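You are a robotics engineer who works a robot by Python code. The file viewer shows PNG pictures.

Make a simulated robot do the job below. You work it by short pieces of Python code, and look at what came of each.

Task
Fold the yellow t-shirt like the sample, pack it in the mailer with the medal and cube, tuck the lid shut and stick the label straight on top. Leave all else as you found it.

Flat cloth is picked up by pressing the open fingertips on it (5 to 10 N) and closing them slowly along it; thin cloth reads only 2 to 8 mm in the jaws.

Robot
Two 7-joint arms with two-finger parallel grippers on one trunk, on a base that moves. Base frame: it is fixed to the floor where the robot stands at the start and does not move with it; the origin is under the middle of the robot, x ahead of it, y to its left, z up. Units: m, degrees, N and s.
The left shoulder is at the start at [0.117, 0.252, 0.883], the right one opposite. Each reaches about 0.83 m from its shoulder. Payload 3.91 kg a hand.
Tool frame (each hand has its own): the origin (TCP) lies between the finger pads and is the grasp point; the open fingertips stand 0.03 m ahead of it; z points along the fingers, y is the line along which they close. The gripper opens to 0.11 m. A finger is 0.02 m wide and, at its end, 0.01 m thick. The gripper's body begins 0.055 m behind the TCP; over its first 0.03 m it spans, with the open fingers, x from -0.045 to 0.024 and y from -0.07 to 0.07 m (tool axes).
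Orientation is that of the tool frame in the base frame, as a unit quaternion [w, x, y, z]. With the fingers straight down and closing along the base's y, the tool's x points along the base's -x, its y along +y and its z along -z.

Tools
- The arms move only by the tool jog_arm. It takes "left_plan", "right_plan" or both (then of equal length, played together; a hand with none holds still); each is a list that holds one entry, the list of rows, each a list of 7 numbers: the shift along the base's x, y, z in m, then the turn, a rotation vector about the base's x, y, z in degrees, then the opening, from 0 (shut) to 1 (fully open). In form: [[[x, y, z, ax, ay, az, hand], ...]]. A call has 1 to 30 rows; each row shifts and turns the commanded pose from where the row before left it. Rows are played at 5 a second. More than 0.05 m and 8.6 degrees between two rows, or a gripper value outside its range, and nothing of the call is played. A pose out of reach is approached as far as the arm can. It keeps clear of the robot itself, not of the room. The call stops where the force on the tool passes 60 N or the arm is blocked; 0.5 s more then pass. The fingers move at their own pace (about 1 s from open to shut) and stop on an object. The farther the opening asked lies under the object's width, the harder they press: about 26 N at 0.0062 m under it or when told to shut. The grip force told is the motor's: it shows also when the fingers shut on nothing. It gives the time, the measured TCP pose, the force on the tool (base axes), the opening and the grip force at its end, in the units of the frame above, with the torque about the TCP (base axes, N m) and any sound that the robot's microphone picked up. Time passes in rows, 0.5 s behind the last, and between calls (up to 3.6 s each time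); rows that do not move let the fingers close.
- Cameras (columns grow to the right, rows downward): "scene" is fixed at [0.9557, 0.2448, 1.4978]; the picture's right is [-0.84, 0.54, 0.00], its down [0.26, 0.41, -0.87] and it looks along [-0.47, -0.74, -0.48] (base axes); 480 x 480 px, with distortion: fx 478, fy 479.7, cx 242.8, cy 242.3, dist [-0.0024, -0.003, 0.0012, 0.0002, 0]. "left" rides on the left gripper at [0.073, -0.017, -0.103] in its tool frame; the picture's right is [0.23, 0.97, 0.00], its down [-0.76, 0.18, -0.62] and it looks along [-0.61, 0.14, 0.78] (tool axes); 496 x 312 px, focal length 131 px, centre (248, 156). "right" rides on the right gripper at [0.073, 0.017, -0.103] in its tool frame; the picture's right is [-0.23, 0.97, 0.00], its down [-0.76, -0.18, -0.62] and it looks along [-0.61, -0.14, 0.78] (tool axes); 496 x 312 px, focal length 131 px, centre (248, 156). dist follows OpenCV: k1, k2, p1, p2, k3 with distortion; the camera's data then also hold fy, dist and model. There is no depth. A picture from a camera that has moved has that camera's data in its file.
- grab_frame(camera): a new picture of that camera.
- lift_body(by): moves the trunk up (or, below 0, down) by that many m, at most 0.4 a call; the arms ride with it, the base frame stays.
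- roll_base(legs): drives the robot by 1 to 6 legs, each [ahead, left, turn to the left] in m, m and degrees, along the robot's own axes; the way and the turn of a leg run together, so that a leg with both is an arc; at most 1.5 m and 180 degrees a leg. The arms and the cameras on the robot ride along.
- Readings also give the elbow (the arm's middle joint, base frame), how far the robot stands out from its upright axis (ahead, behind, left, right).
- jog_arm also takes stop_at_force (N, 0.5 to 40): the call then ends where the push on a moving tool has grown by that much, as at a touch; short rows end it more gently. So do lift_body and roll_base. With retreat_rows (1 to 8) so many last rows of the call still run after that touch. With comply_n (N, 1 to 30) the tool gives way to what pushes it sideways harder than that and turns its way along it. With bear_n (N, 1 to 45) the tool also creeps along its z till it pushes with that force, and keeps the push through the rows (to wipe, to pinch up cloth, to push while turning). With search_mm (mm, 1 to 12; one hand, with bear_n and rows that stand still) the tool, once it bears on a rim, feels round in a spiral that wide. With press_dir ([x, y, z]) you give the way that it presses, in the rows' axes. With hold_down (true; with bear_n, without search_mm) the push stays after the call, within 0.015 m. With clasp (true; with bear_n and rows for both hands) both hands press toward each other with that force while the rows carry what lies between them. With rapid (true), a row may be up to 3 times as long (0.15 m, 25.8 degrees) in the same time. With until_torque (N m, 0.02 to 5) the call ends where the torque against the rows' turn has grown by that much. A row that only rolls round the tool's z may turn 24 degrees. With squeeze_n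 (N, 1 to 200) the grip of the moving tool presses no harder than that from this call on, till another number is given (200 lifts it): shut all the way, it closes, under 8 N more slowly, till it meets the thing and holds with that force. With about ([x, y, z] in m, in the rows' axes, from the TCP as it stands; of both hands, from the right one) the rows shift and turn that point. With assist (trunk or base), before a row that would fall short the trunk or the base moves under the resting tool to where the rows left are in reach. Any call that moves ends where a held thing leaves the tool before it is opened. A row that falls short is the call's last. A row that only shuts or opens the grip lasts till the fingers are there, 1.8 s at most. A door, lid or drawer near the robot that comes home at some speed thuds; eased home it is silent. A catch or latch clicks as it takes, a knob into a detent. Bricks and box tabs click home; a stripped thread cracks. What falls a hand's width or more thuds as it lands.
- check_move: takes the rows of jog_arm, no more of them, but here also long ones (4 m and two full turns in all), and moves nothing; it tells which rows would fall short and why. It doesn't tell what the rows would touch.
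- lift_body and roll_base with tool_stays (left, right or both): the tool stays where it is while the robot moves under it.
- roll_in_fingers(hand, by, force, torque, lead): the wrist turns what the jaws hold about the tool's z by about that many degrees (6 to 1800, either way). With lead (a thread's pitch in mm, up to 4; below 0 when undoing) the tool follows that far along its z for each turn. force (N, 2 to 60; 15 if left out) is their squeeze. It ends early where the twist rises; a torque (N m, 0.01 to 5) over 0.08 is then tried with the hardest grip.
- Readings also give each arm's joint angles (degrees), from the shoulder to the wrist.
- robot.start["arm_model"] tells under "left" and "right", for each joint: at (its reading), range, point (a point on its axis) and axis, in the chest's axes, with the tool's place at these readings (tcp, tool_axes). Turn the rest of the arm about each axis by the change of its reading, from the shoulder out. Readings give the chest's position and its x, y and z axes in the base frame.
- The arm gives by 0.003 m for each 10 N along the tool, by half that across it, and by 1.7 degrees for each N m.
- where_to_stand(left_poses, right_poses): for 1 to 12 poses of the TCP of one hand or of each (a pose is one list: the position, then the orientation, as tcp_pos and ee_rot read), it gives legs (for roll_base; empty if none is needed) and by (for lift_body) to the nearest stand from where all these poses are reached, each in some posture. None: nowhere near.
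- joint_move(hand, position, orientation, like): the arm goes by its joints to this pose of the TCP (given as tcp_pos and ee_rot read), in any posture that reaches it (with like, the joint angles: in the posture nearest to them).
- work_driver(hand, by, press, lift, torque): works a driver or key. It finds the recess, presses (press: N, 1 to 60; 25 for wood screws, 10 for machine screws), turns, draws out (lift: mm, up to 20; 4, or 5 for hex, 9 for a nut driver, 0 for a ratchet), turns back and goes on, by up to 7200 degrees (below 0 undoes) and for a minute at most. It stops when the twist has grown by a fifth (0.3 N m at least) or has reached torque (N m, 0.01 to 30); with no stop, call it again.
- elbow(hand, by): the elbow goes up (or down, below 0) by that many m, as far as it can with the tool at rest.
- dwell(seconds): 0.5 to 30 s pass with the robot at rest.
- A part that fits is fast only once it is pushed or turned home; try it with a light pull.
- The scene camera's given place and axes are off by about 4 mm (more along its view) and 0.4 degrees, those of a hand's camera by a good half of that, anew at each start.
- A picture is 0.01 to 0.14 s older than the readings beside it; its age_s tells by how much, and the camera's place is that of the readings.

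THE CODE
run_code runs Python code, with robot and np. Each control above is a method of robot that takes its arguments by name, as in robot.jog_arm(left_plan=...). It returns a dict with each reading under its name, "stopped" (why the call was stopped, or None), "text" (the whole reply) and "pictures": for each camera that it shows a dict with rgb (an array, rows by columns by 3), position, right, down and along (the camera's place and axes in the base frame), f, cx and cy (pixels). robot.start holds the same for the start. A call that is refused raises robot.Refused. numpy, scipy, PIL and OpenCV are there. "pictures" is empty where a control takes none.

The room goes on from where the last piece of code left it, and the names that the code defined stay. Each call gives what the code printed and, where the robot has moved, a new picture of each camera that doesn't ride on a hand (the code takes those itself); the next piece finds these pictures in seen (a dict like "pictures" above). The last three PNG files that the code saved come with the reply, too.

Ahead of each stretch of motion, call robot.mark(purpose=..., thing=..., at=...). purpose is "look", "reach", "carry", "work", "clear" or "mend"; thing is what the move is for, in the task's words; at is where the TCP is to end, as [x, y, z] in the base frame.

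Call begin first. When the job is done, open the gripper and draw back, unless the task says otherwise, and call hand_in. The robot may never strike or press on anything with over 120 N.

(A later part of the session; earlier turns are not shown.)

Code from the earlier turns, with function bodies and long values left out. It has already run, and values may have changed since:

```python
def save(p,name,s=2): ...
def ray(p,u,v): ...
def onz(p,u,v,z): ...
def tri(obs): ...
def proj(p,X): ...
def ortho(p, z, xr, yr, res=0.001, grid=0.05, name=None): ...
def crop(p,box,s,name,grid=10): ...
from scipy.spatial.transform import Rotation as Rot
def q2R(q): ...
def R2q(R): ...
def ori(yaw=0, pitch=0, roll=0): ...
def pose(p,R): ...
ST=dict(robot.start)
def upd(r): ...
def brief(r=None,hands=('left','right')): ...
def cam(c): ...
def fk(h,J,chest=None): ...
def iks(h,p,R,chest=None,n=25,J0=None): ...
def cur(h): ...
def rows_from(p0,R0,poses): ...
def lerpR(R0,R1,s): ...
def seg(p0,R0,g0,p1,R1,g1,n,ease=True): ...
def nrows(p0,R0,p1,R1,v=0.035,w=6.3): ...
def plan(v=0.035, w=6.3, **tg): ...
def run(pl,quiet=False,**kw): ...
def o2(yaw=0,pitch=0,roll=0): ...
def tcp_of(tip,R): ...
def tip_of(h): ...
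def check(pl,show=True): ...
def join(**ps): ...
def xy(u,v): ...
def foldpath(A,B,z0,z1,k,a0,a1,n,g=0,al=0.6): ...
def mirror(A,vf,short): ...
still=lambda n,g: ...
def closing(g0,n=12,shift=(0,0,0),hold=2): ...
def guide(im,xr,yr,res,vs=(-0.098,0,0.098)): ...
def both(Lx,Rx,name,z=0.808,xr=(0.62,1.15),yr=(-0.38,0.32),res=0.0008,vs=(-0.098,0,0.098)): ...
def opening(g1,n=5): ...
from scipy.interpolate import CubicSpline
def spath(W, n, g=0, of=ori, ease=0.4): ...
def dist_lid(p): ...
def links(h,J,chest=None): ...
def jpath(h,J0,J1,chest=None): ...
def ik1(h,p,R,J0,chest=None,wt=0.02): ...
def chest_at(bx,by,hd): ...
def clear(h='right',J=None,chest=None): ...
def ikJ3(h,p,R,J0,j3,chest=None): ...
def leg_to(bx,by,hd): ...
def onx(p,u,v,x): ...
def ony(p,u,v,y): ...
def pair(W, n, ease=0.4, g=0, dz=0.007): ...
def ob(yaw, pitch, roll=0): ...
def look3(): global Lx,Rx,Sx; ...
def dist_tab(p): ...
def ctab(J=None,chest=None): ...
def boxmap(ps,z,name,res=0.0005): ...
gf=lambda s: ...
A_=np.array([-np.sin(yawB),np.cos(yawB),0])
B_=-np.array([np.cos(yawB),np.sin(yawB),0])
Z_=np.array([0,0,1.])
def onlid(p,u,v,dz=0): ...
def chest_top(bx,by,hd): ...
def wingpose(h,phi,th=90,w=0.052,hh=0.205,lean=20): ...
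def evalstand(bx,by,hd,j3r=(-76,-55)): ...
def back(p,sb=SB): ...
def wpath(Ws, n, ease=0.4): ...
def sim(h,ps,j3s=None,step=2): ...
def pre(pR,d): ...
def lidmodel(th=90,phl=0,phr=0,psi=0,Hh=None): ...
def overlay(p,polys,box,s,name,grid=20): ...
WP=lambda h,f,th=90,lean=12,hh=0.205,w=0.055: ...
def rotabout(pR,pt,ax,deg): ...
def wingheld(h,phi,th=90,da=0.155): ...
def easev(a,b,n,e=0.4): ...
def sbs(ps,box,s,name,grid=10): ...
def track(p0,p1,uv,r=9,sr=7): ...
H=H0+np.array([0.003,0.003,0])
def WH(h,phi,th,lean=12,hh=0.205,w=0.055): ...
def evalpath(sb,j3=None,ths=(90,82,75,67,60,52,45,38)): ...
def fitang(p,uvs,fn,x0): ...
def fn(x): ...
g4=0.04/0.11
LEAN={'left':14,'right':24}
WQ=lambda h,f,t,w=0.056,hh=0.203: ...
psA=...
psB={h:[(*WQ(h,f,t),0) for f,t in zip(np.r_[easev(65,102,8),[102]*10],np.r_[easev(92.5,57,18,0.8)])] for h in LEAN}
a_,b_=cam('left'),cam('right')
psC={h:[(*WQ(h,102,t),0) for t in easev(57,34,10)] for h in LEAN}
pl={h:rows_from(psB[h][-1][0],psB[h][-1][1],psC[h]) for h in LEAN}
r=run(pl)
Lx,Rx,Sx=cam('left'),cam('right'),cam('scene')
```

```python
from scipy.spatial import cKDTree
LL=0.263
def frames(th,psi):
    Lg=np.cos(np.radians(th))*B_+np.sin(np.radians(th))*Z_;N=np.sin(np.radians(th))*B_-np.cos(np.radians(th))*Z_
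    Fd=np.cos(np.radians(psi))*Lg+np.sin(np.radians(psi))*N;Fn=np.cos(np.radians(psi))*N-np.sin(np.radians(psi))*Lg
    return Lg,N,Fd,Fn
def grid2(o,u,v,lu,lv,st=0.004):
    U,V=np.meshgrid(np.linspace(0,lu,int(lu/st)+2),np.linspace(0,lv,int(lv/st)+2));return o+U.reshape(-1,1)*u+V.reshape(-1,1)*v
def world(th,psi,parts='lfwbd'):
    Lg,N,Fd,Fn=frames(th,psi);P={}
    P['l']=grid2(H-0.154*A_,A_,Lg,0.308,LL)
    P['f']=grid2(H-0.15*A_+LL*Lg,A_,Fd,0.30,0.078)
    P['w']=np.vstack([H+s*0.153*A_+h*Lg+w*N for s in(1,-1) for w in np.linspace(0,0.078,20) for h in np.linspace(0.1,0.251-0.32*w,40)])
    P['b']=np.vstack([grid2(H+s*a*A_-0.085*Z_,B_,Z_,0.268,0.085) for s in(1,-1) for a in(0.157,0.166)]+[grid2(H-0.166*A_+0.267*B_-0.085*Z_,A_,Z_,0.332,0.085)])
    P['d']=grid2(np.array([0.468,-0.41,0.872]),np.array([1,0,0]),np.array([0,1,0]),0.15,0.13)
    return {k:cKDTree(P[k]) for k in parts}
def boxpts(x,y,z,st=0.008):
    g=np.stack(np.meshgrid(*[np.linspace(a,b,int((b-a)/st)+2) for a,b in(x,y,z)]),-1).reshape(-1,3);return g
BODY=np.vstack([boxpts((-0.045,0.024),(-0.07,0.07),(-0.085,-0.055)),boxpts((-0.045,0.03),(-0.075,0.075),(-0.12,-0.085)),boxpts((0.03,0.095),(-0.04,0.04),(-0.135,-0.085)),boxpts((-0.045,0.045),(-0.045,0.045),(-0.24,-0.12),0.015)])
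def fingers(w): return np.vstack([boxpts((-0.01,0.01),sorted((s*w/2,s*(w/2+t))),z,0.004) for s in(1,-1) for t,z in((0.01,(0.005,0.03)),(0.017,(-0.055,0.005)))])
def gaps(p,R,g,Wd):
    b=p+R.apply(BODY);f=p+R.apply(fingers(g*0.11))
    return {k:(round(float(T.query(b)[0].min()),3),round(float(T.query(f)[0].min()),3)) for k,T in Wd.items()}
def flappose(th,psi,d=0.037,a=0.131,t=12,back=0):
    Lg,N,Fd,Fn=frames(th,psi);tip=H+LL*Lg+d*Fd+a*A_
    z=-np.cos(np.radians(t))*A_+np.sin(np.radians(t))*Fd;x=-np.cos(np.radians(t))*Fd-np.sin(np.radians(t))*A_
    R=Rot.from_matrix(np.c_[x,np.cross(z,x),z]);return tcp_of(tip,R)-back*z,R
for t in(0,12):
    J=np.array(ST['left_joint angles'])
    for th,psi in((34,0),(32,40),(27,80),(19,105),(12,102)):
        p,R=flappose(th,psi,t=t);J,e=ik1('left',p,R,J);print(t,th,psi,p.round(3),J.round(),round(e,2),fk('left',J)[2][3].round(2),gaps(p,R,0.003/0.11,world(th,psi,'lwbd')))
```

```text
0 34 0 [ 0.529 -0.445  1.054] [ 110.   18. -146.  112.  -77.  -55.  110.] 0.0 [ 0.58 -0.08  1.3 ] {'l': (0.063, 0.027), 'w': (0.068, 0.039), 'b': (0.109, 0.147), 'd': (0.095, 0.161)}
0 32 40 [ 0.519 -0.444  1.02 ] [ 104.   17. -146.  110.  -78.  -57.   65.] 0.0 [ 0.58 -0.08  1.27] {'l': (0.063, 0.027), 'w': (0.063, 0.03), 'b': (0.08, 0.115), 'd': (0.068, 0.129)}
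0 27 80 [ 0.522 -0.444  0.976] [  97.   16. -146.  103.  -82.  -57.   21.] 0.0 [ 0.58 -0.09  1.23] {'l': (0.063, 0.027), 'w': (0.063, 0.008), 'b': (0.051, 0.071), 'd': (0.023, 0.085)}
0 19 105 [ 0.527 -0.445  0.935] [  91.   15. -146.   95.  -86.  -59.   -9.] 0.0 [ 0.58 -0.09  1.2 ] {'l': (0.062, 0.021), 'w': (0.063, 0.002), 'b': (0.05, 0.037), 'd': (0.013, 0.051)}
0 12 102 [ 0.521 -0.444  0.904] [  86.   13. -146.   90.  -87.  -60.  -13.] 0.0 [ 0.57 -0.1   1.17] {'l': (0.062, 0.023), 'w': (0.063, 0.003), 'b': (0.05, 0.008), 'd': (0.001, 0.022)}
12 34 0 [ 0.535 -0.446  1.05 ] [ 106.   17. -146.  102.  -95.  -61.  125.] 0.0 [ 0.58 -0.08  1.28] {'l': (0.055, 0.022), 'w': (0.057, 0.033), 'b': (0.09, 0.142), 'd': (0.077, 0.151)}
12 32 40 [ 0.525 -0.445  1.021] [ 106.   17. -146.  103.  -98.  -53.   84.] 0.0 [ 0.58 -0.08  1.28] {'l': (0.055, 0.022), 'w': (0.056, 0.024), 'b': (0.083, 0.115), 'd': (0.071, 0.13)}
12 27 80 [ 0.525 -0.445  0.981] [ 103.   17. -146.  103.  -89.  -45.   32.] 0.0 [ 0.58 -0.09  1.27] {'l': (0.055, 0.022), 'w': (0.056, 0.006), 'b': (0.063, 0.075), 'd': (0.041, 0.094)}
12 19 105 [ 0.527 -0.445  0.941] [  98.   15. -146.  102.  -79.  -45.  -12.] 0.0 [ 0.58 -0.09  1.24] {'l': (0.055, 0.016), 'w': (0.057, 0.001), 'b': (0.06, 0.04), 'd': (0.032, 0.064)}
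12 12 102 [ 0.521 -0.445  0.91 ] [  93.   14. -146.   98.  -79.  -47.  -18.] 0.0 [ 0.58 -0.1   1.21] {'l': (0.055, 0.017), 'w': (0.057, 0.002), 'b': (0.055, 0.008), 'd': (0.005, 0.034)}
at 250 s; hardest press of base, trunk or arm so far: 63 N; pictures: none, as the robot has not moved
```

```python
FP=lambda th,psi,back=0: flappose(th,psi,d=0.044,a=0.133,t=22,back=back)
for th,psi in((34,0),(27,80),(19,105),(13,103)):
    p,R=FP(th,psi);print(th,psi,p.round(3),gaps(p,R,0.003/0.11,world(th,psi,'lwbd')))
g3=0.03/0.11
p0,R0=cur('left');p3,R3=FP(34,0,0.04)
Lg,N,Fd,Fn=frames(34,0)
def tipat(a,h,w): return H+a*A_+h*Lg+w*N
R1=lerpR(R0,R3,0.18);R2=lerpR(R0,R3,0.62)
Ws=[(p0,R0,g3),(tcp_of(tipat(0.152,0.25,0.06),R1),R1,g3),(tcp_of(tipat(0.185,0.283,0.042),R2),R2,g3),(p3,R3,g3)]
print(np.degrees((R3*R0.inv()).magnitude()))
ps=wpath(Ws,20,0.3);Wd=world(34,0)
J=np.array(ST['left_joint angles'])
for p,R,g in ps:
    J,e=ik1('left',p,R,J);print(p.round(3),J.round(),round(e,1),gaps(p,R,g,Wd))
check(join(left=ps))
```

```text
34 0 [ 0.533 -0.445  1.051] {'l': (0.049, 0.023), 'w': (0.05, 0.034), 'b': (0.075, 0.139), 'd': (0.07, 0.147)}
27 80 [ 0.524 -0.445  0.979] {'l': (0.049, 0.023), 'w': (0.05, 0.007), 'b': (0.071, 0.071), 'd': (0.048, 0.094)}
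19 105 [ 0.527 -0.445  0.939] {'l': (0.05, 0.018), 'w': (0.052, 0.001), 'b': (0.068, 0.033), 'd': (0.041, 0.064)}
13 103 [ 0.522 -0.445  0.912] {'l': (0.05, 0.019), 'w': (0.052, 0.001), 'b': (0.06, 0.006), 'd': (0.019, 0.04)}
130.75347296957892
[ 0.544 -0.467  0.966] [  90.  -14. -126.   94.   29. -110.  147.] 0.0 {'l': (0.049, 0.042), 'f': (0.024, 0.053), 'w': (0.061, 0.001), 'b': (0.074, 0.057), 'd': (0.053, 0.079)}
[ 0.538 -0.465  0.968] [  91.  -15. -127.   95.   28. -111.  148.] 0.0 {'l': (0.058, 0.044), 'f': (0.029, 0.054), 'w': (0.068, 0.001), 'b': (0.077, 0.06), 'd': (0.052, 0.081)}
[ 0.531 -0.464  0.97 ] [  91.  -15. -129.   97.   27. -112.  148.] 0.0 {'l': (0.068, 0.046), 'f': (0.035, 0.054), 'w': (0.075, 0.002), 'b': (0.08, 0.063), 'd': (0.052, 0.083)}
[ 0.525 -0.461  0.972] [  91.  -16. -130.   99.   25. -113.  149.] 0.0 {'l': (0.077, 0.048), 'f': (0.04, 0.055), 'w': (0.081, 0.004), 'b': (0.083, 0.065), 'd': (0.052, 0.085)}
[ 0.519 -0.458  0.974] [  92.  -16. -132.  101.   24. -114.  149.] 0.0 {'l': (0.085, 0.05), 'f': (0.047, 0.054), 'w': (0.086, 0.006), 'b': (0.087, 0.069), 'd': (0.051, 0.088)}
[ 0.513 -0.453  0.976] [  95.  -19. -136.  103.   25. -114.  153.] 0.0 {'l': (0.093, 0.051), 'f': (0.055, 0.053), 'w': (0.092, 0.011), 'b': (0.09, 0.073), 'd': (0.05, 0.091)}
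[ 0.509 -0.447  0.978] [  98.  -22. -142.  106.   26. -114.  157.] 0.0 {'l': (0.101, 0.052), 'f': (0.061, 0.052), 'w': (0.096, 0.017), 'b': (0.093, 0.078), 'd': (0.044, 0.094)}
[ 0.505 -0.438  0.981] [ 100.  -22. -146.  109.   20. -114.  157.] 1.0 {'l': (0.11, 0.051), 'f': (0.07, 0.052), 'w': (0.1, 0.024), 'b': (0.092, 0.084), 'd': (0.034, 0.098)}
[ 0.503 -0.428  0.984] [  96.  -15. -146.  111.    2. -114.  145.] 2.5 {'l': (0.12, 0.05), 'f': (0.081, 0.052), 'w': (0.104, 0.03), 'b': (0.09, 0.088), 'd': (0.019, 0.099)}
[ 0.503 -0.418  0.987] [  84.    1. -140.  113.  -32. -114.  120.] 0.0 {'l': (0.128, 0.05), 'f': (0.095, 0.052), 'w': (0.108, 0.036), 'b': (0.089, 0.091), 'd': (0.012, 0.097)}
[ 0.504 -0.408  0.991] [  87.    3. -146.  114.  -41. -111.  118.] 0.0 {'l': (0.134, 0.051), 'f': (0.108, 0.052), 'w': (0.111, 0.042), 'b': (0.088, 0.093), 'd': (0.007, 0.093)}
[ 0.506 -0.4    0.996] [  87.   10. -146.  114.  -56. -102.  113.] 0.0 {'l': (0.137, 0.052), 'f': (0.119, 0.052), 'w': (0.114, 0.046), 'b': (0.089, 0.096), 'd': (0.0, 0.09)}
[ 0.51  -0.394  1.001] [  88.   16. -146.  113.  -67.  -92.  112.] 0.0 {'l': (0.136, 0.051), 'f': (0.127, 0.051), 'w': (0.114, 0.048), 'b': (0.093, 0.099), 'd': (0.001, 0.09)}
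[ 0.514 -0.392  1.007] [  90.   20. -146.  111.  -76.  -85.  113.] 0.0 {'l': (0.131, 0.046), 'f': (0.13, 0.048), 'w': (0.112, 0.048), 'b': (0.096, 0.103), 'd': (0.001, 0.093)}
[ 0.52  -0.392  1.013] [  92.   22. -146.  109.  -84.  -79.  116.] 0.0 {'l': (0.124, 0.041), 'f': (0.128, 0.043), 'w': (0.109, 0.046), 'b': (0.096, 0.107), 'd': (0.004, 0.097)}
[ 0.526 -0.394  1.019] [  94.   23. -146.  106.  -90.  -75.  120.] 0.0 {'l': (0.115, 0.035), 'f': (0.12, 0.037), 'w': (0.104, 0.042), 'b': (0.096, 0.111), 'd': (0.013, 0.103)}
[ 0.531 -0.398  1.026] [  96.   23. -146.  103.  -97.  -72.  124.] 0.0 {'l': (0.107, 0.031), 'f': (0.112, 0.03), 'w': (0.099, 0.039), 'b': (0.097, 0.116), 'd': (0.025, 0.109)}
[ 0.537 -0.401  1.032] [  98.   23. -146.  100. -102.  -71.  128.] 0.0 {'l': (0.099, 0.028), 'f': (0.104, 0.025), 'w': (0.095, 0.037), 'b': (0.095, 0.12), 'd': (0.036, 0.115)}
[ 0.543 -0.405  1.038] [ 100.   22. -146.   97. -107.  -70.  132.] 0.0 {'l': (0.092, 0.027), 'f': (0.098, 0.023), 'w': (0.09, 0.037), 'b': (0.094, 0.124), 'd': (0.049, 0.121)}
[ 0.548 -0.409  1.043] [ 102.   21. -146.   94. -112.  -70.  135.] 0.0 {'l': (0.086, 0.028), 'f': (0.093, 0.022), 'w': (0.087, 0.037), 'b': (0.094, 0.128), 'd': (0.066, 0.128)}
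check 20 rows: left hand would fall short: row 7, 8, 9, 10, 11, 12, 13, 14, 15, 16, 17, 18, 19, 20 (row 7: the arm would meet the robot's body; short by 0.005 m and 4.0 degrees; another posture of the arm reaches the last pose; with assist the robot looks for a place from which the rows are in reach)
at 250 s; hardest press of base, trunk or arm so far: 63 N; pictures: scene
```

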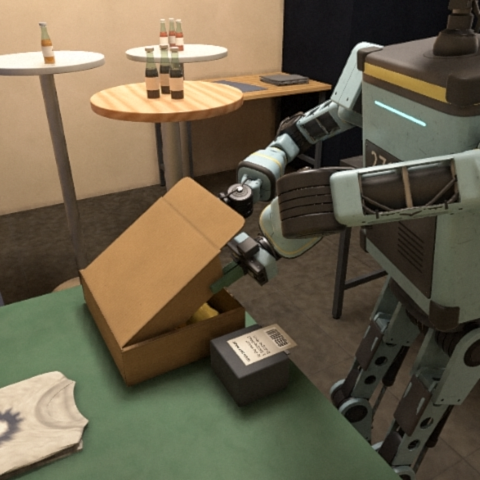

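```python
def Rof(yaw,down,roll):
    # fingers' heading (deg, from +x to the left), their dip, and the roll of the camera away from 'down'
    z=Rot.from_euler('z',yaw,degrees=True).apply([np.cos(np.radians(down)),0,-np.sin(np.radians(down))])
    x=-Z_-(-Z_@z)*z;x/=np.linalg.norm(x);x=Rot.from_rotvec(z*np.radians(roll)).apply(x)
    return Rot.from_matrix(np.c_[x,np.cross(z,x),z])
def unR(R):
    m=R.as_matrix();z=m[:,2];yaw=np.degrees(np.arctan2(z[1],z[0]));down=np.degrees(-np.arcsin(z[2]));x0=Rof(yaw,down,0).as_matrix()[:,0]
    return round(yaw,1),round(down,1),round(np.degrees(np.arctan2(np.cross(x0,m[:,0])@z,x0@m[:,0])),1)
print(unR(R0),unR(R3))
sg=np.sign(unR(R3)[2])
Ra=Rof(-22,21,-8*0+unR(R0)[2]);Rb=Rof(-55,18,sg*18);Rc=Rof(-88,8,sg*42)
Ws=[(p0,R0,g3),(tcp_of(tipat(0.148,0.236,0.06),Ra),Ra,g4),(tcp_of(tipat(0.172,0.285,0.04),Rb),Rb,g4),(tcp_of(tipat(0.188,0.298,0.006),Rc),Rc,g4),(p3,R3,g3)]
ps=wpath(Ws,22,0.3)
J=np.array(ST['left_joint angles']);cp,ca=np.array(ST['chest position']),np.array(ST['chest axes'])
for p,R,g in ps:
    J,e=ik1('left',p,R,J);print(p.round(3),J.round(),round(e,1),(ca@(fk('left',J)[2][5]-cp)).round(2),gaps(p,R,g,Wd))
check(join(left=ps))
```

```text
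(np.float64(-0.1), np.float64(19.8), np.float64(-9.9)) (np.float64(-111.8), np.float64(-12.1), np.float64(58.0))
[ 0.546 -0.466  0.966] [  91.  -13. -126.   95.   29. -109.  147.] 0.0 [ 0.29 -0.09 -0.19] {'l': (0.045, 0.042), 'f': (0.022, 0.052), 'w': (0.058, 0.002), 'b': (0.075, 0.056), 'd': (0.053, 0.077)}
[ 0.542 -0.464  0.967] [  92.  -12. -126.   98.   28. -107.  148.] 0.0 [ 0.28 -0.08 -0.19] {'l': (0.052, 0.044), 'f': (0.024, 0.053), 'w': (0.061, 0.003), 'b': (0.077, 0.056), 'd': (0.052, 0.077)}
[ 0.538 -0.461  0.968] [  93.  -11. -127.  101.   26. -106.  148.] 0.0 [ 0.27 -0.07 -0.19] {'l': (0.056, 0.046), 'f': (0.026, 0.053), 'w': (0.064, 0.005), 'b': (0.081, 0.057), 'd': (0.053, 0.078)}
[ 0.533 -0.458  0.97 ] [  94.  -10. -128.  105.   24. -105.  148.] 0.0 [ 0.27 -0.06 -0.19] {'l': (0.06, 0.047), 'f': (0.027, 0.053), 'w': (0.069, 0.007), 'b': (0.085, 0.059), 'd': (0.056, 0.078)}
[ 0.528 -0.454  0.974] [  95.   -9. -129.  108.   22. -103.  148.] 0.0 [ 0.26 -0.04 -0.18] {'l': (0.065, 0.049), 'f': (0.03, 0.054), 'w': (0.074, 0.01), 'b': (0.091, 0.062), 'd': (0.059, 0.08)}
[ 0.523 -0.449  0.978] [  98.   -8. -130.  112.   20. -102.  148.] 0.0 [ 0.25 -0.03 -0.18] {'l': (0.071, 0.05), 'f': (0.033, 0.053), 'w': (0.081, 0.013), 'b': (0.098, 0.068), 'd': (0.062, 0.084)}
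[ 0.517 -0.443  0.985] [ 101.   -7. -133.  117.   17.  -99.  146.] 0.0 [ 0.25 -0.   -0.18] {'l': (0.079, 0.049), 'f': (0.034, 0.052), 'w': (0.09, 0.017), 'b': (0.108, 0.076), 'd': (0.064, 0.091)}
[ 0.512 -0.435  0.993] [ 105.   -7. -137.  122.   13.  -97.  143.] 0.0 [ 0.24  0.02 -0.17] {'l': (0.089, 0.045), 'f': (0.039, 0.049), 'w': (0.099, 0.021), 'b': (0.119, 0.087), 'd': (0.067, 0.101)}
[ 0.507 -0.427  1.002] [ 110.   -7. -141.  127.    8.  -93.  140.] 0.0 [ 0.24  0.05 -0.17] {'l': (0.099, 0.04), 'f': (0.048, 0.042), 'w': (0.109, 0.028), 'b': (0.131, 0.094), 'd': (0.073, 0.113)}
[ 0.504 -0.418  1.012] [ 115.   -7. -146.  130.    1.  -89.  137.] 0.0 [ 0.24  0.08 -0.16] {'l': (0.108, 0.035), 'f': (0.06, 0.037), 'w': (0.118, 0.035), 'b': (0.142, 0.102), 'd': (0.082, 0.123)}
[ 0.504 -0.41   1.021] [ 114.    2. -146.  133.  -11.  -84.  124.] 0.0 [ 0.25  0.1  -0.15] {'l': (0.116, 0.034), 'f': (0.072, 0.034), 'w': (0.125, 0.04), 'b': (0.151, 0.109), 'd': (0.086, 0.127)}
[ 0.506 -0.402  1.031] [ 114.   11. -146.  134.  -23.  -74.  112.] 0.0 [ 0.26  0.13 -0.14] {'l': (0.121, 0.036), 'f': (0.083, 0.032), 'w': (0.129, 0.044), 'b': (0.157, 0.116), 'd': (0.085, 0.131)}
[ 0.511 -0.396  1.039] [ 113.   19. -146.  133.  -34.  -64.  105.] 0.0 [ 0.28  0.16 -0.14] {'l': (0.125, 0.04), 'f': (0.093, 0.033), 'w': (0.131, 0.046), 'b': (0.16, 0.123), 'd': (0.09, 0.137)}
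[ 0.517 -0.392  1.045] [ 114.   25. -146.  131.  -46.  -54.  103.] 0.0 [ 0.3   0.18 -0.13] {'l': (0.126, 0.041), 'f': (0.103, 0.035), 'w': (0.131, 0.048), 'b': (0.161, 0.129), 'd': (0.094, 0.142)}
[ 0.523 -0.389  1.05 ] [ 113.   29. -146.  127.  -59.  -47.  107.] 0.0 [ 0.32  0.19 -0.13] {'l': (0.126, 0.042), 'f': (0.111, 0.037), 'w': (0.13, 0.049), 'b': (0.161, 0.134), 'd': (0.096, 0.146)}
[ 0.529 -0.388  1.052] [ 113.   30. -146.  123.  -73.  -45.  114.] 0.0 [ 0.35  0.2  -0.14] {'l': (0.123, 0.042), 'f': (0.116, 0.039), 'w': (0.127, 0.05), 'b': (0.158, 0.137), 'd': (0.095, 0.147)}
[ 0.534 -0.39   1.053] [ 111.   30. -146.  118.  -85.  -46.  121.] 0.0 [ 0.37  0.21 -0.15] {'l': (0.119, 0.041), 'f': (0.12, 0.039), 'w': (0.122, 0.049), 'b': (0.152, 0.139), 'd': (0.092, 0.148)}
[ 0.538 -0.393  1.052] [ 109.   29. -146.  114.  -94.  -50.  126.] 0.0 [ 0.39  0.21 -0.16] {'l': (0.113, 0.039), 'f': (0.117, 0.036), 'w': (0.115, 0.047), 'b': (0.144, 0.139), 'd': (0.087, 0.147)}
[ 0.541 -0.396  1.05 ] [ 107.   27. -146.  109. -101.  -55.  130.] 0.0 [ 0.4   0.21 -0.17] {'l': (0.107, 0.036), 'f': (0.111, 0.033), 'w': (0.108, 0.045), 'b': (0.134, 0.137), 'd': (0.079, 0.142)}
[ 0.543 -0.401  1.048] [ 105.   25. -146.  104. -106.  -60.  132.] 0.0 [ 0.42  0.21 -0.18] {'l': (0.1, 0.033), 'f': (0.105, 0.029), 'w': (0.101, 0.042), 'b': (0.12, 0.134), 'd': (0.072, 0.137)}
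[ 0.546 -0.405  1.045] [ 103.   23. -146.   99. -110.  -65.  134.] 0.0 [ 0.44  0.2  -0.19] {'l': (0.093, 0.03), 'f': (0.099, 0.026), 'w': (0.094, 0.04), 'b': (0.106, 0.131), 'd': (0.067, 0.132)}
[ 0.548 -0.409  1.043] [ 101.   21. -146.   94. -113.  -69.  136.] 0.0 [ 0.45  0.2  -0.2 ] {'l': (0.086, 0.028), 'f': (0.093, 0.022), 'w': (0.087, 0.037), 'b': (0.094, 0.128), 'd': (0.066, 0.128)}
check 22 rows: every row is in reach
at 250 s; hardest press of base, trunk or arm so far: 63 N; pictures: scene
```

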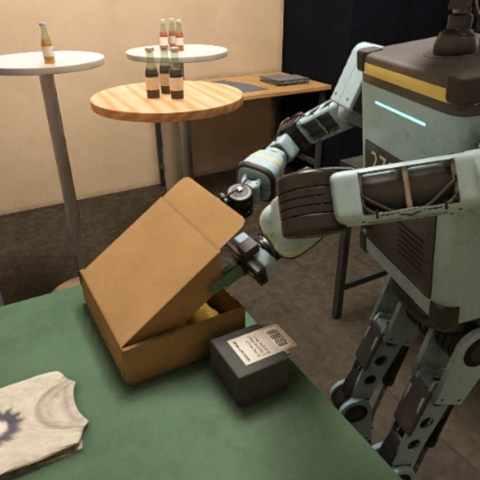

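```python
robot.mark(purpose='reach',thing="the lid's front flap",at=[float(x) for x in FP(34,0)[0]])
pl=join(left=ps);pl['left']=still(1,g3)+pl['left']
r=run(pl,squeeze_n=200);brief(r,('right',))
Lx,Rx,Sx=cam('left'),cam('right'),cam('scene')
def lidm(th,psi,ph=90):
    m=lidmodel(th,ph,ph,psi);Lg=frames(th,psi)[0];m[3]=[x+(LL-0.26)*Lg for x in m[3]];return m
overlay(Lx,lidm(34,0),(120,20,380,200),4,'a.png',20);overlay(Sx,lidm(34,0),(40,150,310,400),4,'c.png');save(Lx,'b.png',2)
```

```text
Traceback (most recent call last):
  File "code119", line 3, in <module>
    r=run(pl,squeeze_n=200);brief(r,('right',))
  File "code7", line 60, in run
    r=upd(robot.jog_arm(**{h+'_plan':[pl[h][i:i+30]] for h in pl},**kw))
          ~~~~~~~~~~~~~^^^^^^^^^^^^^^^^^^^^^^^^^^^^^^^^^^^^^^^^^^^^^^^^
Refused: row 9 steps farther than a row can; nothing moved
at 250 s; hardest press of base, trunk or arm so far: 63 N; pictures: scene
```

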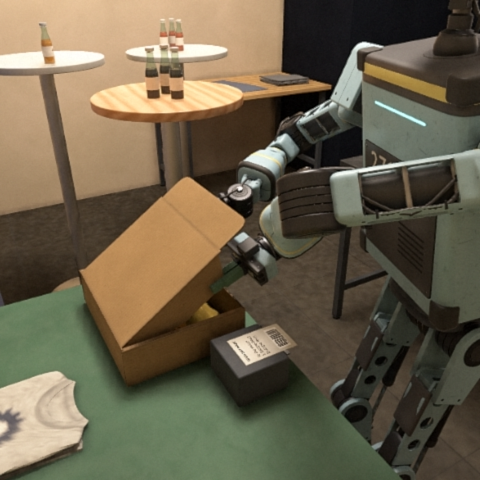

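```python
def maxstep(pl): return {h:(round(max(np.linalg.norm(x[:3]) for x in pl[h]),3),round(max(np.linalg.norm(x[3:6]) for x in pl[h]),1)) for h in pl}
ps=wpath(Ws,27,0.25);pl=join(left=ps);print(maxstep(pl));assert check(pl)
pl['left']=still(1,g3)+pl['left']
robot.mark(purpose='reach',thing="the lid's front flap",at=[float(x) for x in FP(34,0)[0]])
r=run(pl,squeeze_n=200);brief(r,('right',))
Lx,Rx,Sx=cam('left'),cam('right'),cam('scene')
def lidm(th,psi,ph=90):
    m=lidmodel(th,ph,ph,psi);Lg=frames(th,psi)[0];m[3]=[x+(LL-0.26)*Lg for x in m[3]];return m
overlay(Lx,lidm(34,0),(120,20,380,200),4,'a.png',20);overlay(Sx,lidm(34,0),(40,150,310,400),4,'c.png');save(Lx,'b.png',2)
```

```text
{'left': (np.float64(0.011), np.float64(9.4))}
check 27 rows: every row is in reach
Traceback (most recent call last):
  File "code120", line 5, in <module>
    r=run(pl,squeeze_n=200);brief(r,('right',))
  File "code7", line 60, in run
    r=upd(robot.jog_arm(**{h+'_plan':[pl[h][i:i+30]] for h in pl},**kw))
          ~~~~~~~~~~~~~^^^^^^^^^^^^^^^^^^^^^^^^^^^^^^^^^^^^^^^^^^^^^^^^
Refused: row 12 steps farther than a row can; nothing moved
at 250 s; hardest press of base, trunk or arm so far: 63 N; pictures: scene
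```

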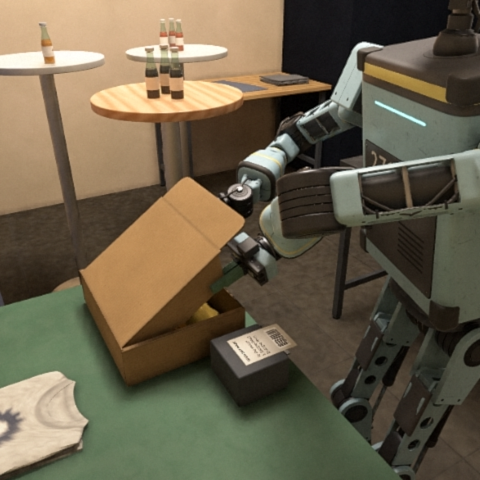

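```python
def even(Ws,v=0.03,w=7.0,n=None,ease=0.25):
    D=[Ws[0]]+wpath(Ws,300,0)
    c=np.r_[0,np.cumsum([max(np.linalg.norm(b[0]-a[0])/v,np.degrees((b[1]*a[1].inv()).magnitude())/w,1e-4) for a,b in zip(D[:-1],D[1:])])]
    n=n or int(np.ceil(c[-1]));out=[]
    for i in range(1,n+1):
        s=i/n;s=(1-ease)*s+ease*(0.5-0.5*np.cos(np.pi*s));out.append(D[int(round(np.interp(s*c[-1],c,np.arange(301))))])
    return out
ps=even(Ws,0.014,7.0);pl=join(left=ps);print(len(ps),maxstep(pl));assert check(pl)
pl['left']=still(1,g3)+pl['left']
robot.mark(purpose='reach',thing="the lid's front flap",at=[float(x) for x in FP(34,0)[0]])
r=run(pl,squeeze_n=200);brief(r,('right',))
Lx,Rx,Sx=cam('left'),cam('right'),cam('scene')
def lidm(th,psi,ph=90):
    m=lidmodel(th,ph,ph,psi);Lg=frames(th,psi)[0];m[3]=[x+(LL-0.26)*Lg for x in m[3]];return m
overlay(Lx,lidm(34,0),(120,20,380,200),4,'a.png',20);overlay(Sx,lidm(34,0),(40,150,310,400),4,'c.png');save(Lx,'b.png',2)
```

```text
22 {'left': (np.float64(0.011), np.float64(8.4))}
check 22 rows: every row is in reach
t 256.8 stopped: None
left [ 0.5472 -0.4083  1.0422] z [-0.36 -0.91  0.21] y [ 0.57 -0.04  0.82] F [0.8, -0.6, 1.8] w 0.0295 gf 0.1 J [90.2, 31.6, -126.6, 94.2, -130.0, -55.9, 144.7] el [0.5771, -0.0029, 1.203]
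  > left joints allow a turn about the tool's z of: [340.0, -30.0]
  > hardest press of base, trunk or arm so far: 63 N
  > stops so far: 2
t 256.8 stopped: None
right [ 0.5299 -0.7451  0.9569] z [ 0.98 -0.13 -0.17] y [0.16 0.97 0.17] F [-0.2, 0.9, 2.2] w 0.0028 gf 15.7 J [30.1, 61.8, -57.3, 110.0, -45.3, -33.6, 116.5] el [0.0749, -0.825, 1.0991]
  > left joints allow a turn about the tool's z of: [340.0, -30.0]
  > hardest press of base, trunk or arm so far: 63 N
  > stops so far: 2
at 257 s; hardest press of base, trunk or arm so far: 63 N; pictures: scene, a.png, c.png, b.png
```

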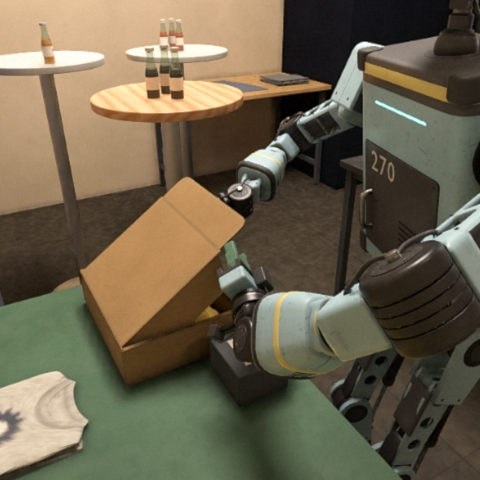

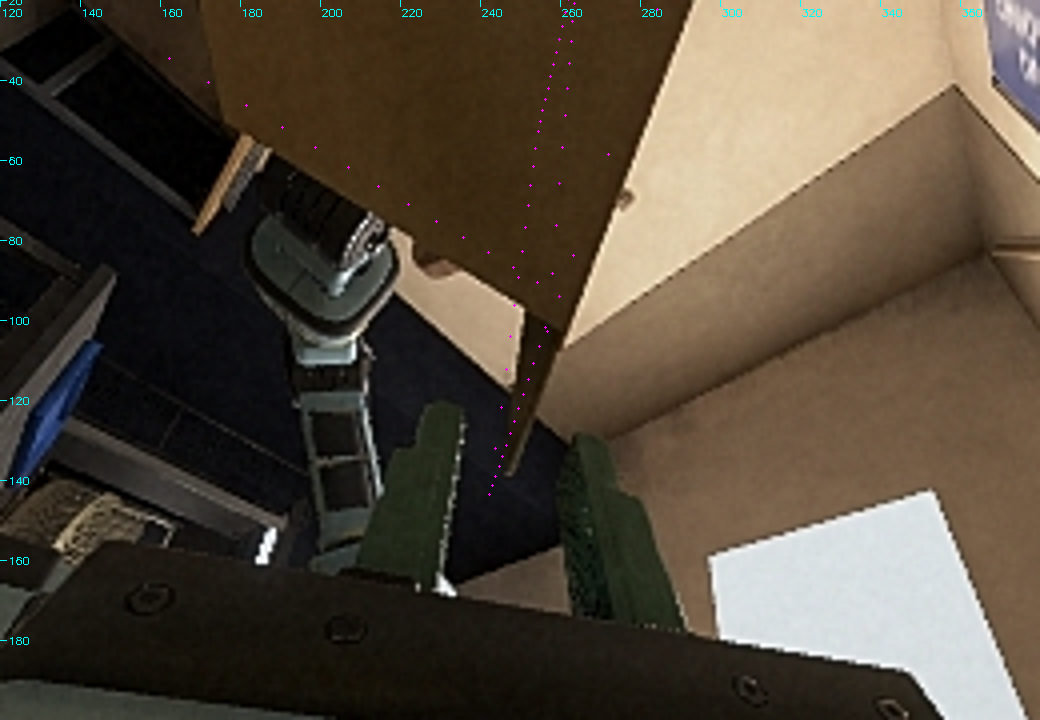

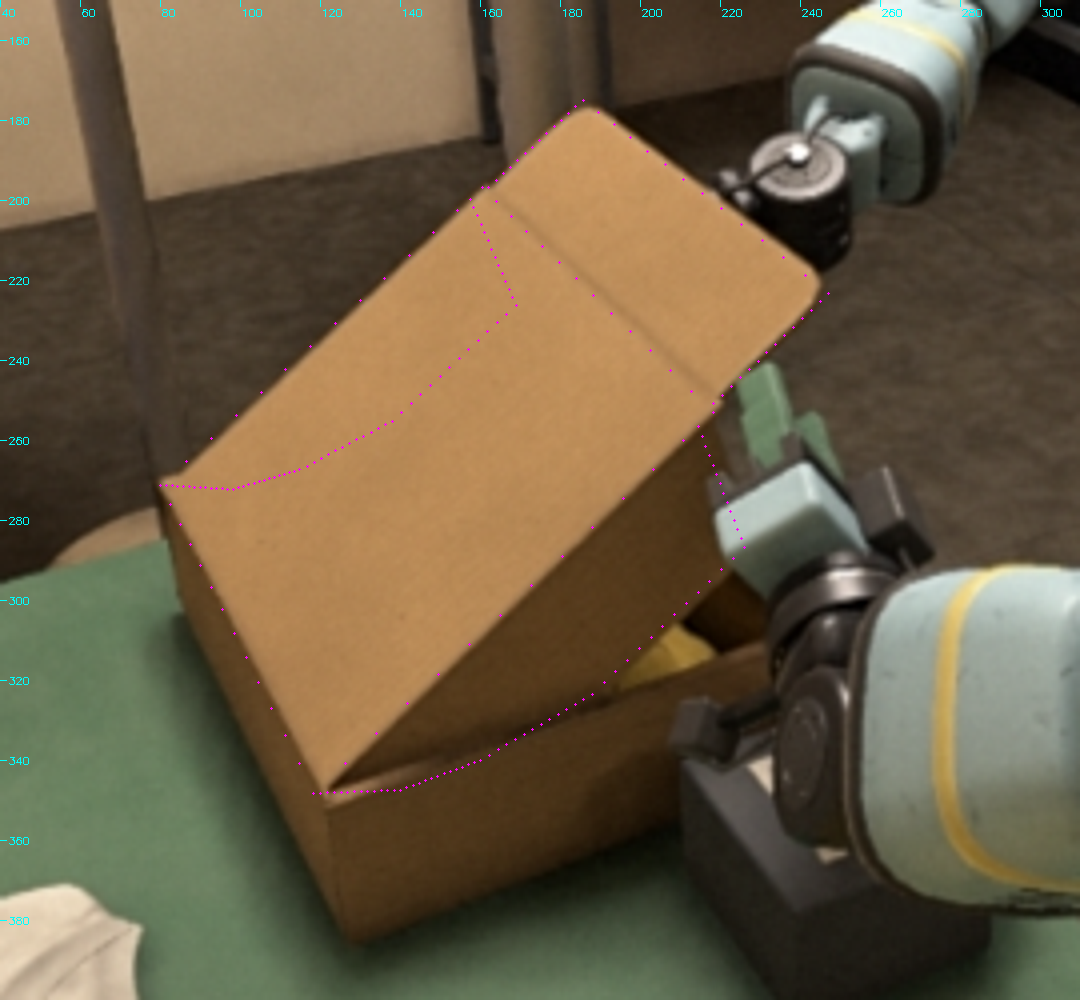

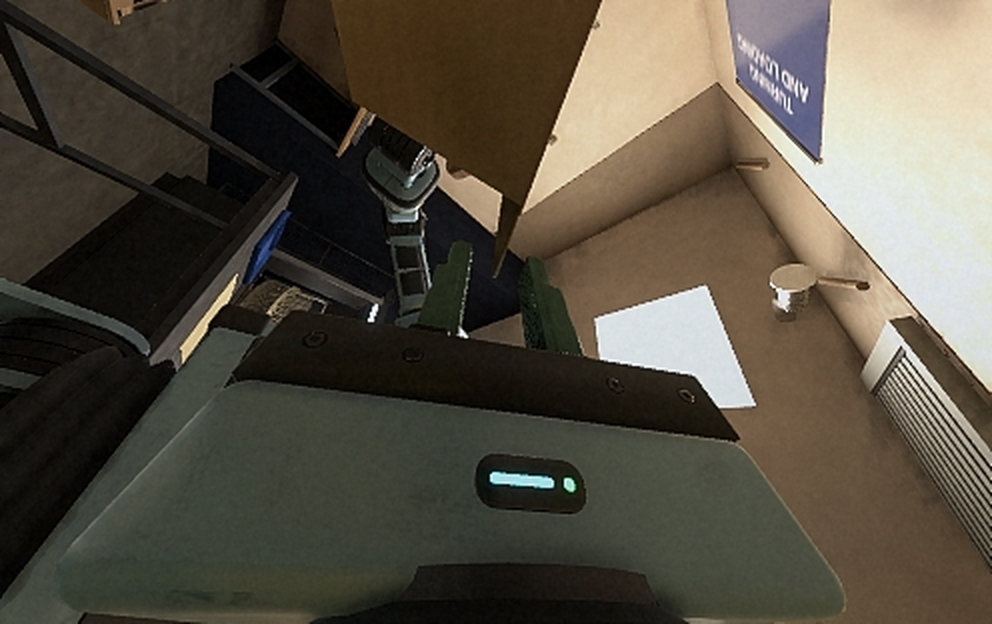

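```python
def onA(p,u,v,a,th=34):
    o,d=ray(p,u,v);X=o+d*(a-(o-H)@A_)/(d@A_);Lg,N,_,_=frames(th,0);return np.array([(X-H)@Lg,(X-H)@N]).round(4)
for nm,uv,a in(('wing@lid',(261.3,104),0.154),('wing edge',(250.5,96),0.155),('wing edge',(216,76.5),0.155),('wing corner',(175.5,50),0.156),('lid top',(292.5,20),0.154),('lid top',(276,63),0.154),('flap top',(258,112),0.15),('flap top',(253,125),0.15),('flap tip',(248.5,138.5),0.147)):
    print(nm,onA(Lx,*uv,a))
g=Lx['rgb'].astype(float);p2=dict(Lx);p2['rgb']=(255*(g/255)**0.55).astype(np.uint8)
crop(p2,(215,70,295,150),12,'a.png',10)
crop(Sx,(195,205,275,285),12,'b.png',10)
for nm,uv,a in(('crease L',(220.3,250.3),0.152),('crease R',(162.3,197.3),-0.152),('flap L edge',(242,227),0.15),('flap tip',(215,196.3),0.0),('hinge L',(122.3,347.5),0.154)):
    print('scene',nm,onA(Sx,*uv,a))
```

```text
wing@lid [ 0.2609 -0.0048]
wing edge [0.2545 0.008 ]
wing edge [0.2448 0.0409]
wing corner [0.2327 0.0706]
lid top [ 0.1981 -0.0044]
lid top [ 0.2224 -0.0042]
flap top [ 0.2751 -0.0053]
flap top [ 0.2967 -0.0052]
flap tip [ 0.3293 -0.0066]
scene crease L [0.2665 0.0006]
scene crease R [0.2625 0.0022]
scene flap L edge [ 0.3284 -0.0025]
scene flap tip [0.3446 0.0027]
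scene hinge L [0.0051 0.0058]
at 257 s; hardest press of base, trunk or arm so far: 63 N; pictures: a.png, b.png
```

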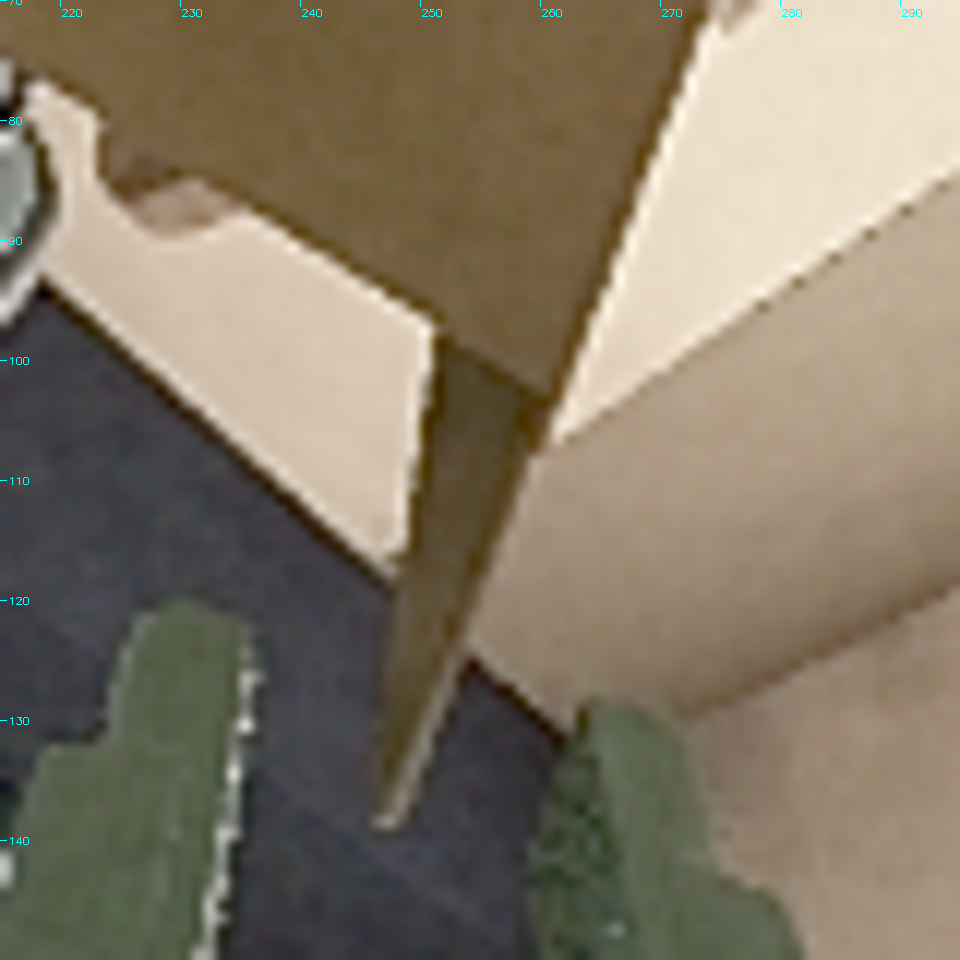

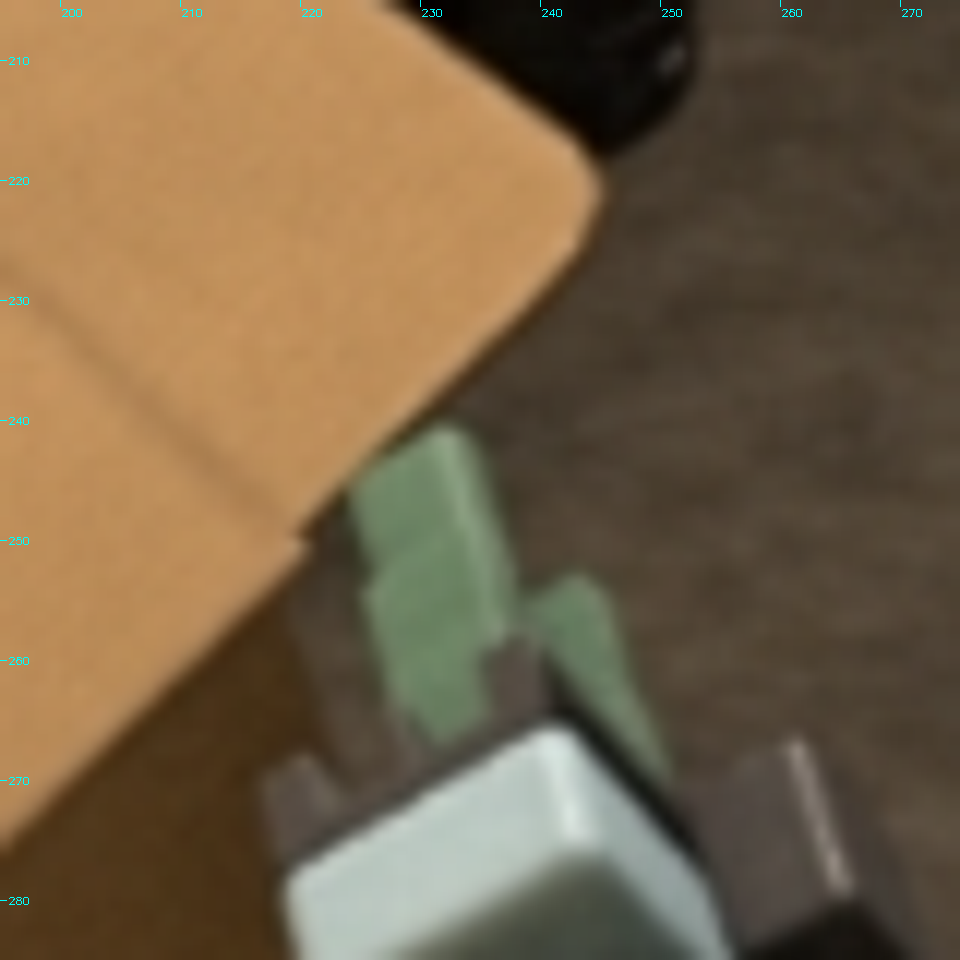

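```python
Lpre=Lx
Hs=H.copy();Lg,N,_,_=frames(34,0);Cc=H+0.2645*Lg-0.0035*N
LL=0.259;H=Cc-LL*frames(34.4,0)[0];print(H,Hs)
FP=lambda th,psi,back=0: flappose(th,psi,d=0.053,a=0.134,t=20,back=back)
p,R=FP(34.4,0)
pl=plan(v=0.012,left=[(p,R,0.018/0.11)]);assert check(pl)
r=run(pl)
Lx,Sx=cam('left'),cam('scene')
def gam(p,g=0.55):
    q=dict(p);q['rgb']=(255*(p['rgb']/255.)**g).astype(np.uint8);return q
overlay(gam(Lx),lidm(34.4,0),(170,30,330,180),6,'a.png',10);crop(Sx,(195,205,275,285),10,'b.png',10)
```

```text
[ 0.7649 -0.6198  0.8905] [ 0.7685 -0.62    0.886 ]
check 4 rows: every row is in reach
t 257.9 stopped: None
left [ 0.5254 -0.4438  1.0615] z [-0.34 -0.92  0.2 ] y [ 0.56 -0.03  0.83] F [0.8, -0.7, 1.3] w 0.0177 gf 0.1 J [90.0, 29.3, -122.6, 98.4, -124.8, -48.3, 140.1] el [0.5791, -0.0179, 1.203]
  > left joints allow a turn about the tool's z of: [340.0, -40.0]
  > hardest press of base, trunk or arm so far: 63 N
  > stops so far: 2
at 258 s; hardest press of base, trunk or arm so far: 63 N; pictures: scene, a.png, b.png
```

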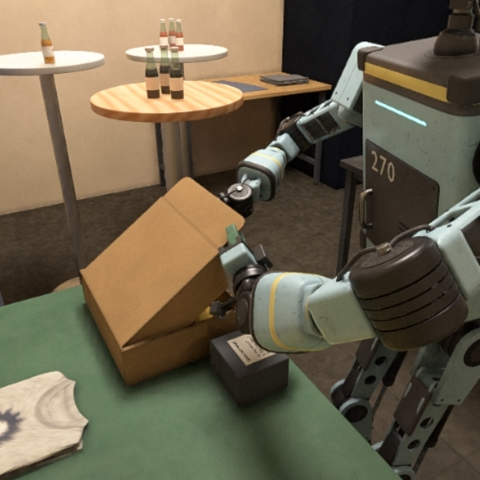

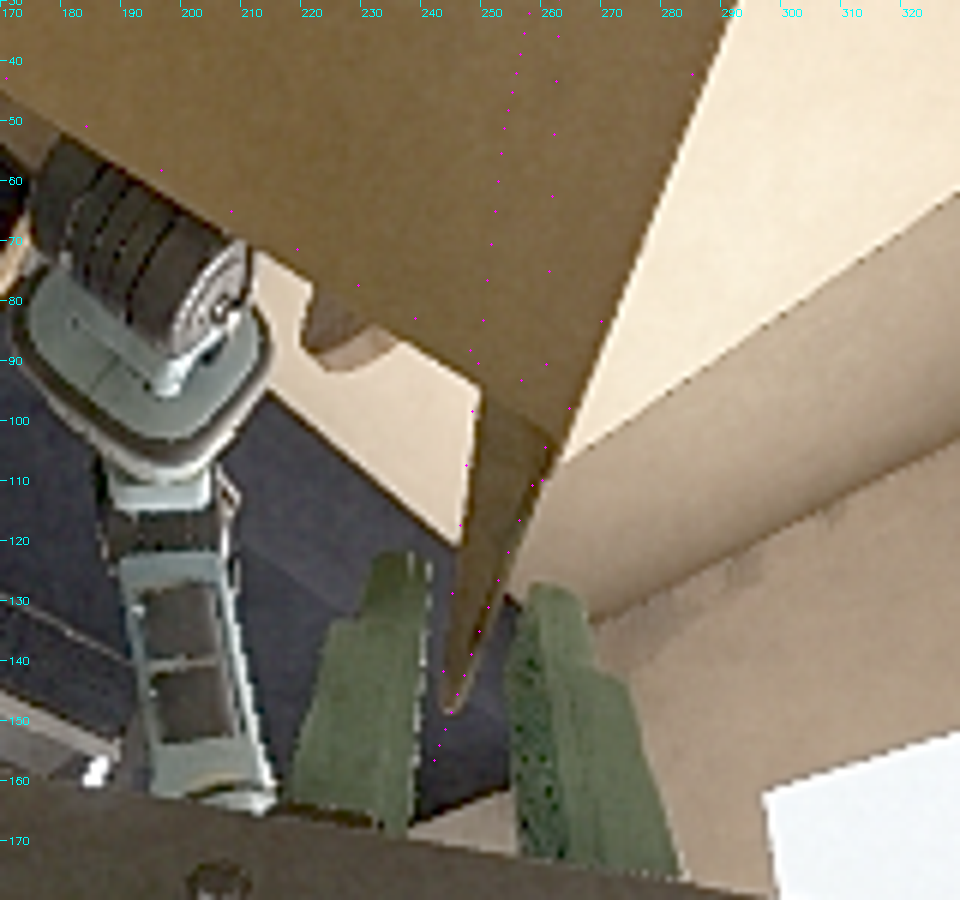

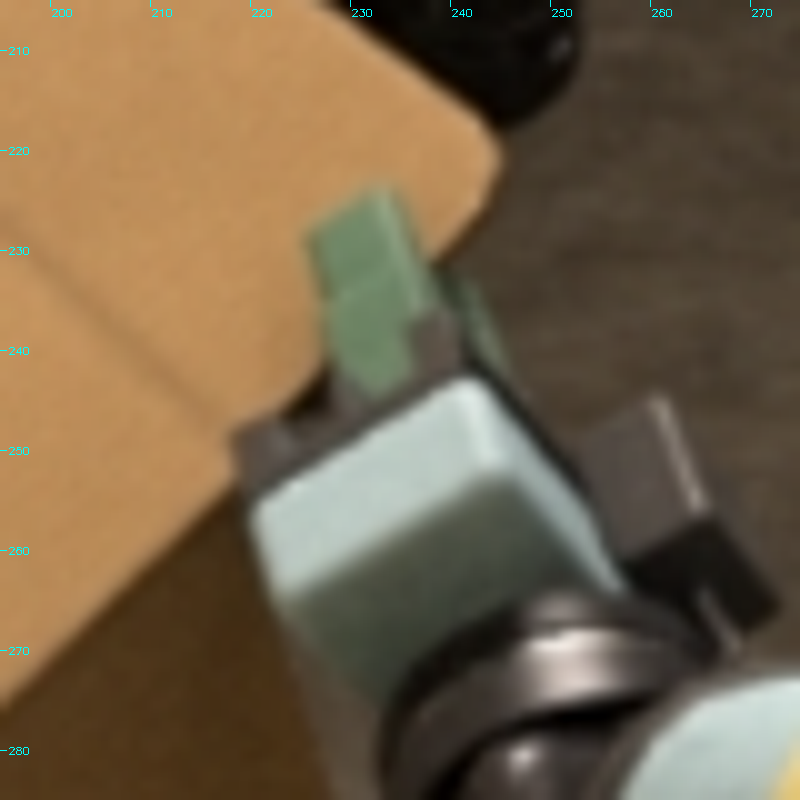

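```python
def BZ(a,b,z): return H+a*A_+b*B_+z*Z_
pr0,Rr0=cur('right');print(unR(Rr0),(tip_of('right')-H)@np.array([A_,B_,Z_]).T)
Rw=ob(-3.3,42)
Rm1=lerpR(Rr0,Rw,0.25);Rm2=lerpR(Rr0,Rw,0.65)
WsR=[(pr0,Rr0,g3),(tcp_of(BZ(-0.147,0.245,0.071),Rm1),Rm1,g3),(tcp_of(BZ(-0.135,0.305,0.075),Rm2),Rm2,g3),(tcp_of(BZ(-0.10,0.335,0.085),Rw),Rw,g3)]
psR=even(WsR,0.018,6);Wd=world(34.4,0)
J=np.array(ST['right_joint angles'])
for p,R,g in psR:
    J,e=ik1('right',p,R,J);print(p.round(3),J.round(),round(e,1),ctab(J),(ca@(fk('right',J)[2][5]-cp)).round(2),gaps(p,R,g,Wd))
print(maxstep(join(right=psR)));check(join(right=psR))
TP=CubicSpline([0,0.35,0.7,1],[[34.4,0],[32,36],[27,74],[20,100]],bc_type='natural')
psL=[(*FP(*TP(s)),0) for s in easev(0,1,20,0.3)]
print(maxstep(join(left=psL)));check(join(left=psL+[(*FP(14,100),0)]))
print(gaps(*FP(14,100),0.003/0.11,world(14,100,'lbd')))
```

```text
(np.float64(-7.7), np.float64(10.0), np.float64(9.9)) [-0.1409  0.1979  0.0612]
[ 0.517 -0.747  0.962] [ 31.  66. -59. 113. -40. -34. 113.] 0.0 0.128 [ 0.35 -0.35 -0.21] {'l': (0.064, 0.052), 'f': (0.043, 0.064), 'w': (0.067, 0.004), 'b': (0.065, 0.051), 'd': (0.266, 0.313)}
[ 0.502 -0.749  0.967] [ 32.  69. -60. 117. -35. -33. 110.] 0.0 0.124 [ 0.33 -0.36 -0.2 ] {'l': (0.076, 0.058), 'f': (0.045, 0.065), 'w': (0.083, 0.007), 'b': (0.081, 0.055), 'd': (0.274, 0.318)}
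[ 0.484 -0.749  0.971] [ 34.  74. -62. 120. -28. -33. 106.] 0.0 0.122 [ 0.32 -0.37 -0.19] {'l': (0.09, 0.066), 'f': (0.048, 0.068), 'w': (0.099, 0.018), 'b': (0.099, 0.059), 'd': (0.282, 0.32)}
[ 0.466 -0.748  0.975] [ 36.  78. -64. 124. -20. -33. 100.] 0.0 0.122 [ 0.3  -0.37 -0.17] {'l': (0.105, 0.077), 'f': (0.054, 0.077), 'w': (0.114, 0.035), 'b': (0.119, 0.061), 'd': (0.287, 0.319)}
[ 0.447 -0.743  0.978] [ 38.  81. -66. 128. -10. -34.  92.] 0.0 0.126 [ 0.29 -0.38 -0.15] {'l': (0.12, 0.089), 'f': (0.063, 0.088), 'w': (0.128, 0.053), 'b': (0.139, 0.067), 'd': (0.292, 0.317)}
[ 0.429 -0.736  0.982] [ 40.  84. -67. 132.   2. -35.  82.] 0.0 0.13 [ 0.28 -0.37 -0.14] {'l': (0.132, 0.104), 'f': (0.072, 0.098), 'w': (0.141, 0.071), 'b': (0.158, 0.078), 'd': (0.294, 0.312)}
[ 0.417 -0.725  0.987] [ 43.  85. -67. 135.  14. -39.  72.] 0.0 0.134 [ 0.27 -0.37 -0.12] {'l': (0.141, 0.115), 'f': (0.078, 0.101), 'w': (0.15, 0.085), 'b': (0.174, 0.09), 'd': (0.294, 0.306)}
[ 0.409 -0.712  0.993] [ 45.  85. -67. 138.  23. -44.  64.] 0.0 0.136 [ 0.27 -0.35 -0.1 ] {'l': (0.146, 0.121), 'f': (0.081, 0.103), 'w': (0.154, 0.096), 'b': (0.185, 0.101), 'd': (0.29, 0.296)}
[ 0.405 -0.699  0.998] [ 47.  84. -66. 140.  31. -50.  59.] 0.0 0.135 [ 0.27 -0.34 -0.09] {'l': (0.148, 0.126), 'f': (0.081, 0.103), 'w': (0.155, 0.105), 'b': (0.193, 0.109), 'd': (0.287, 0.286)}
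{'right': (np.float64(0.02), np.float64(5.7))}
check 9 rows: every row is in reach
{'left': (np.float64(0.008), np.float64(7.3))}
check 21 rows: every row is in reach
{'l': (0.052, 0.03), 'b': (0.057, 0.002), 'd': (0.011, 0.037)}
at 258 s; hardest press of base, trunk or arm so far: 63 N; pictures: scene
```

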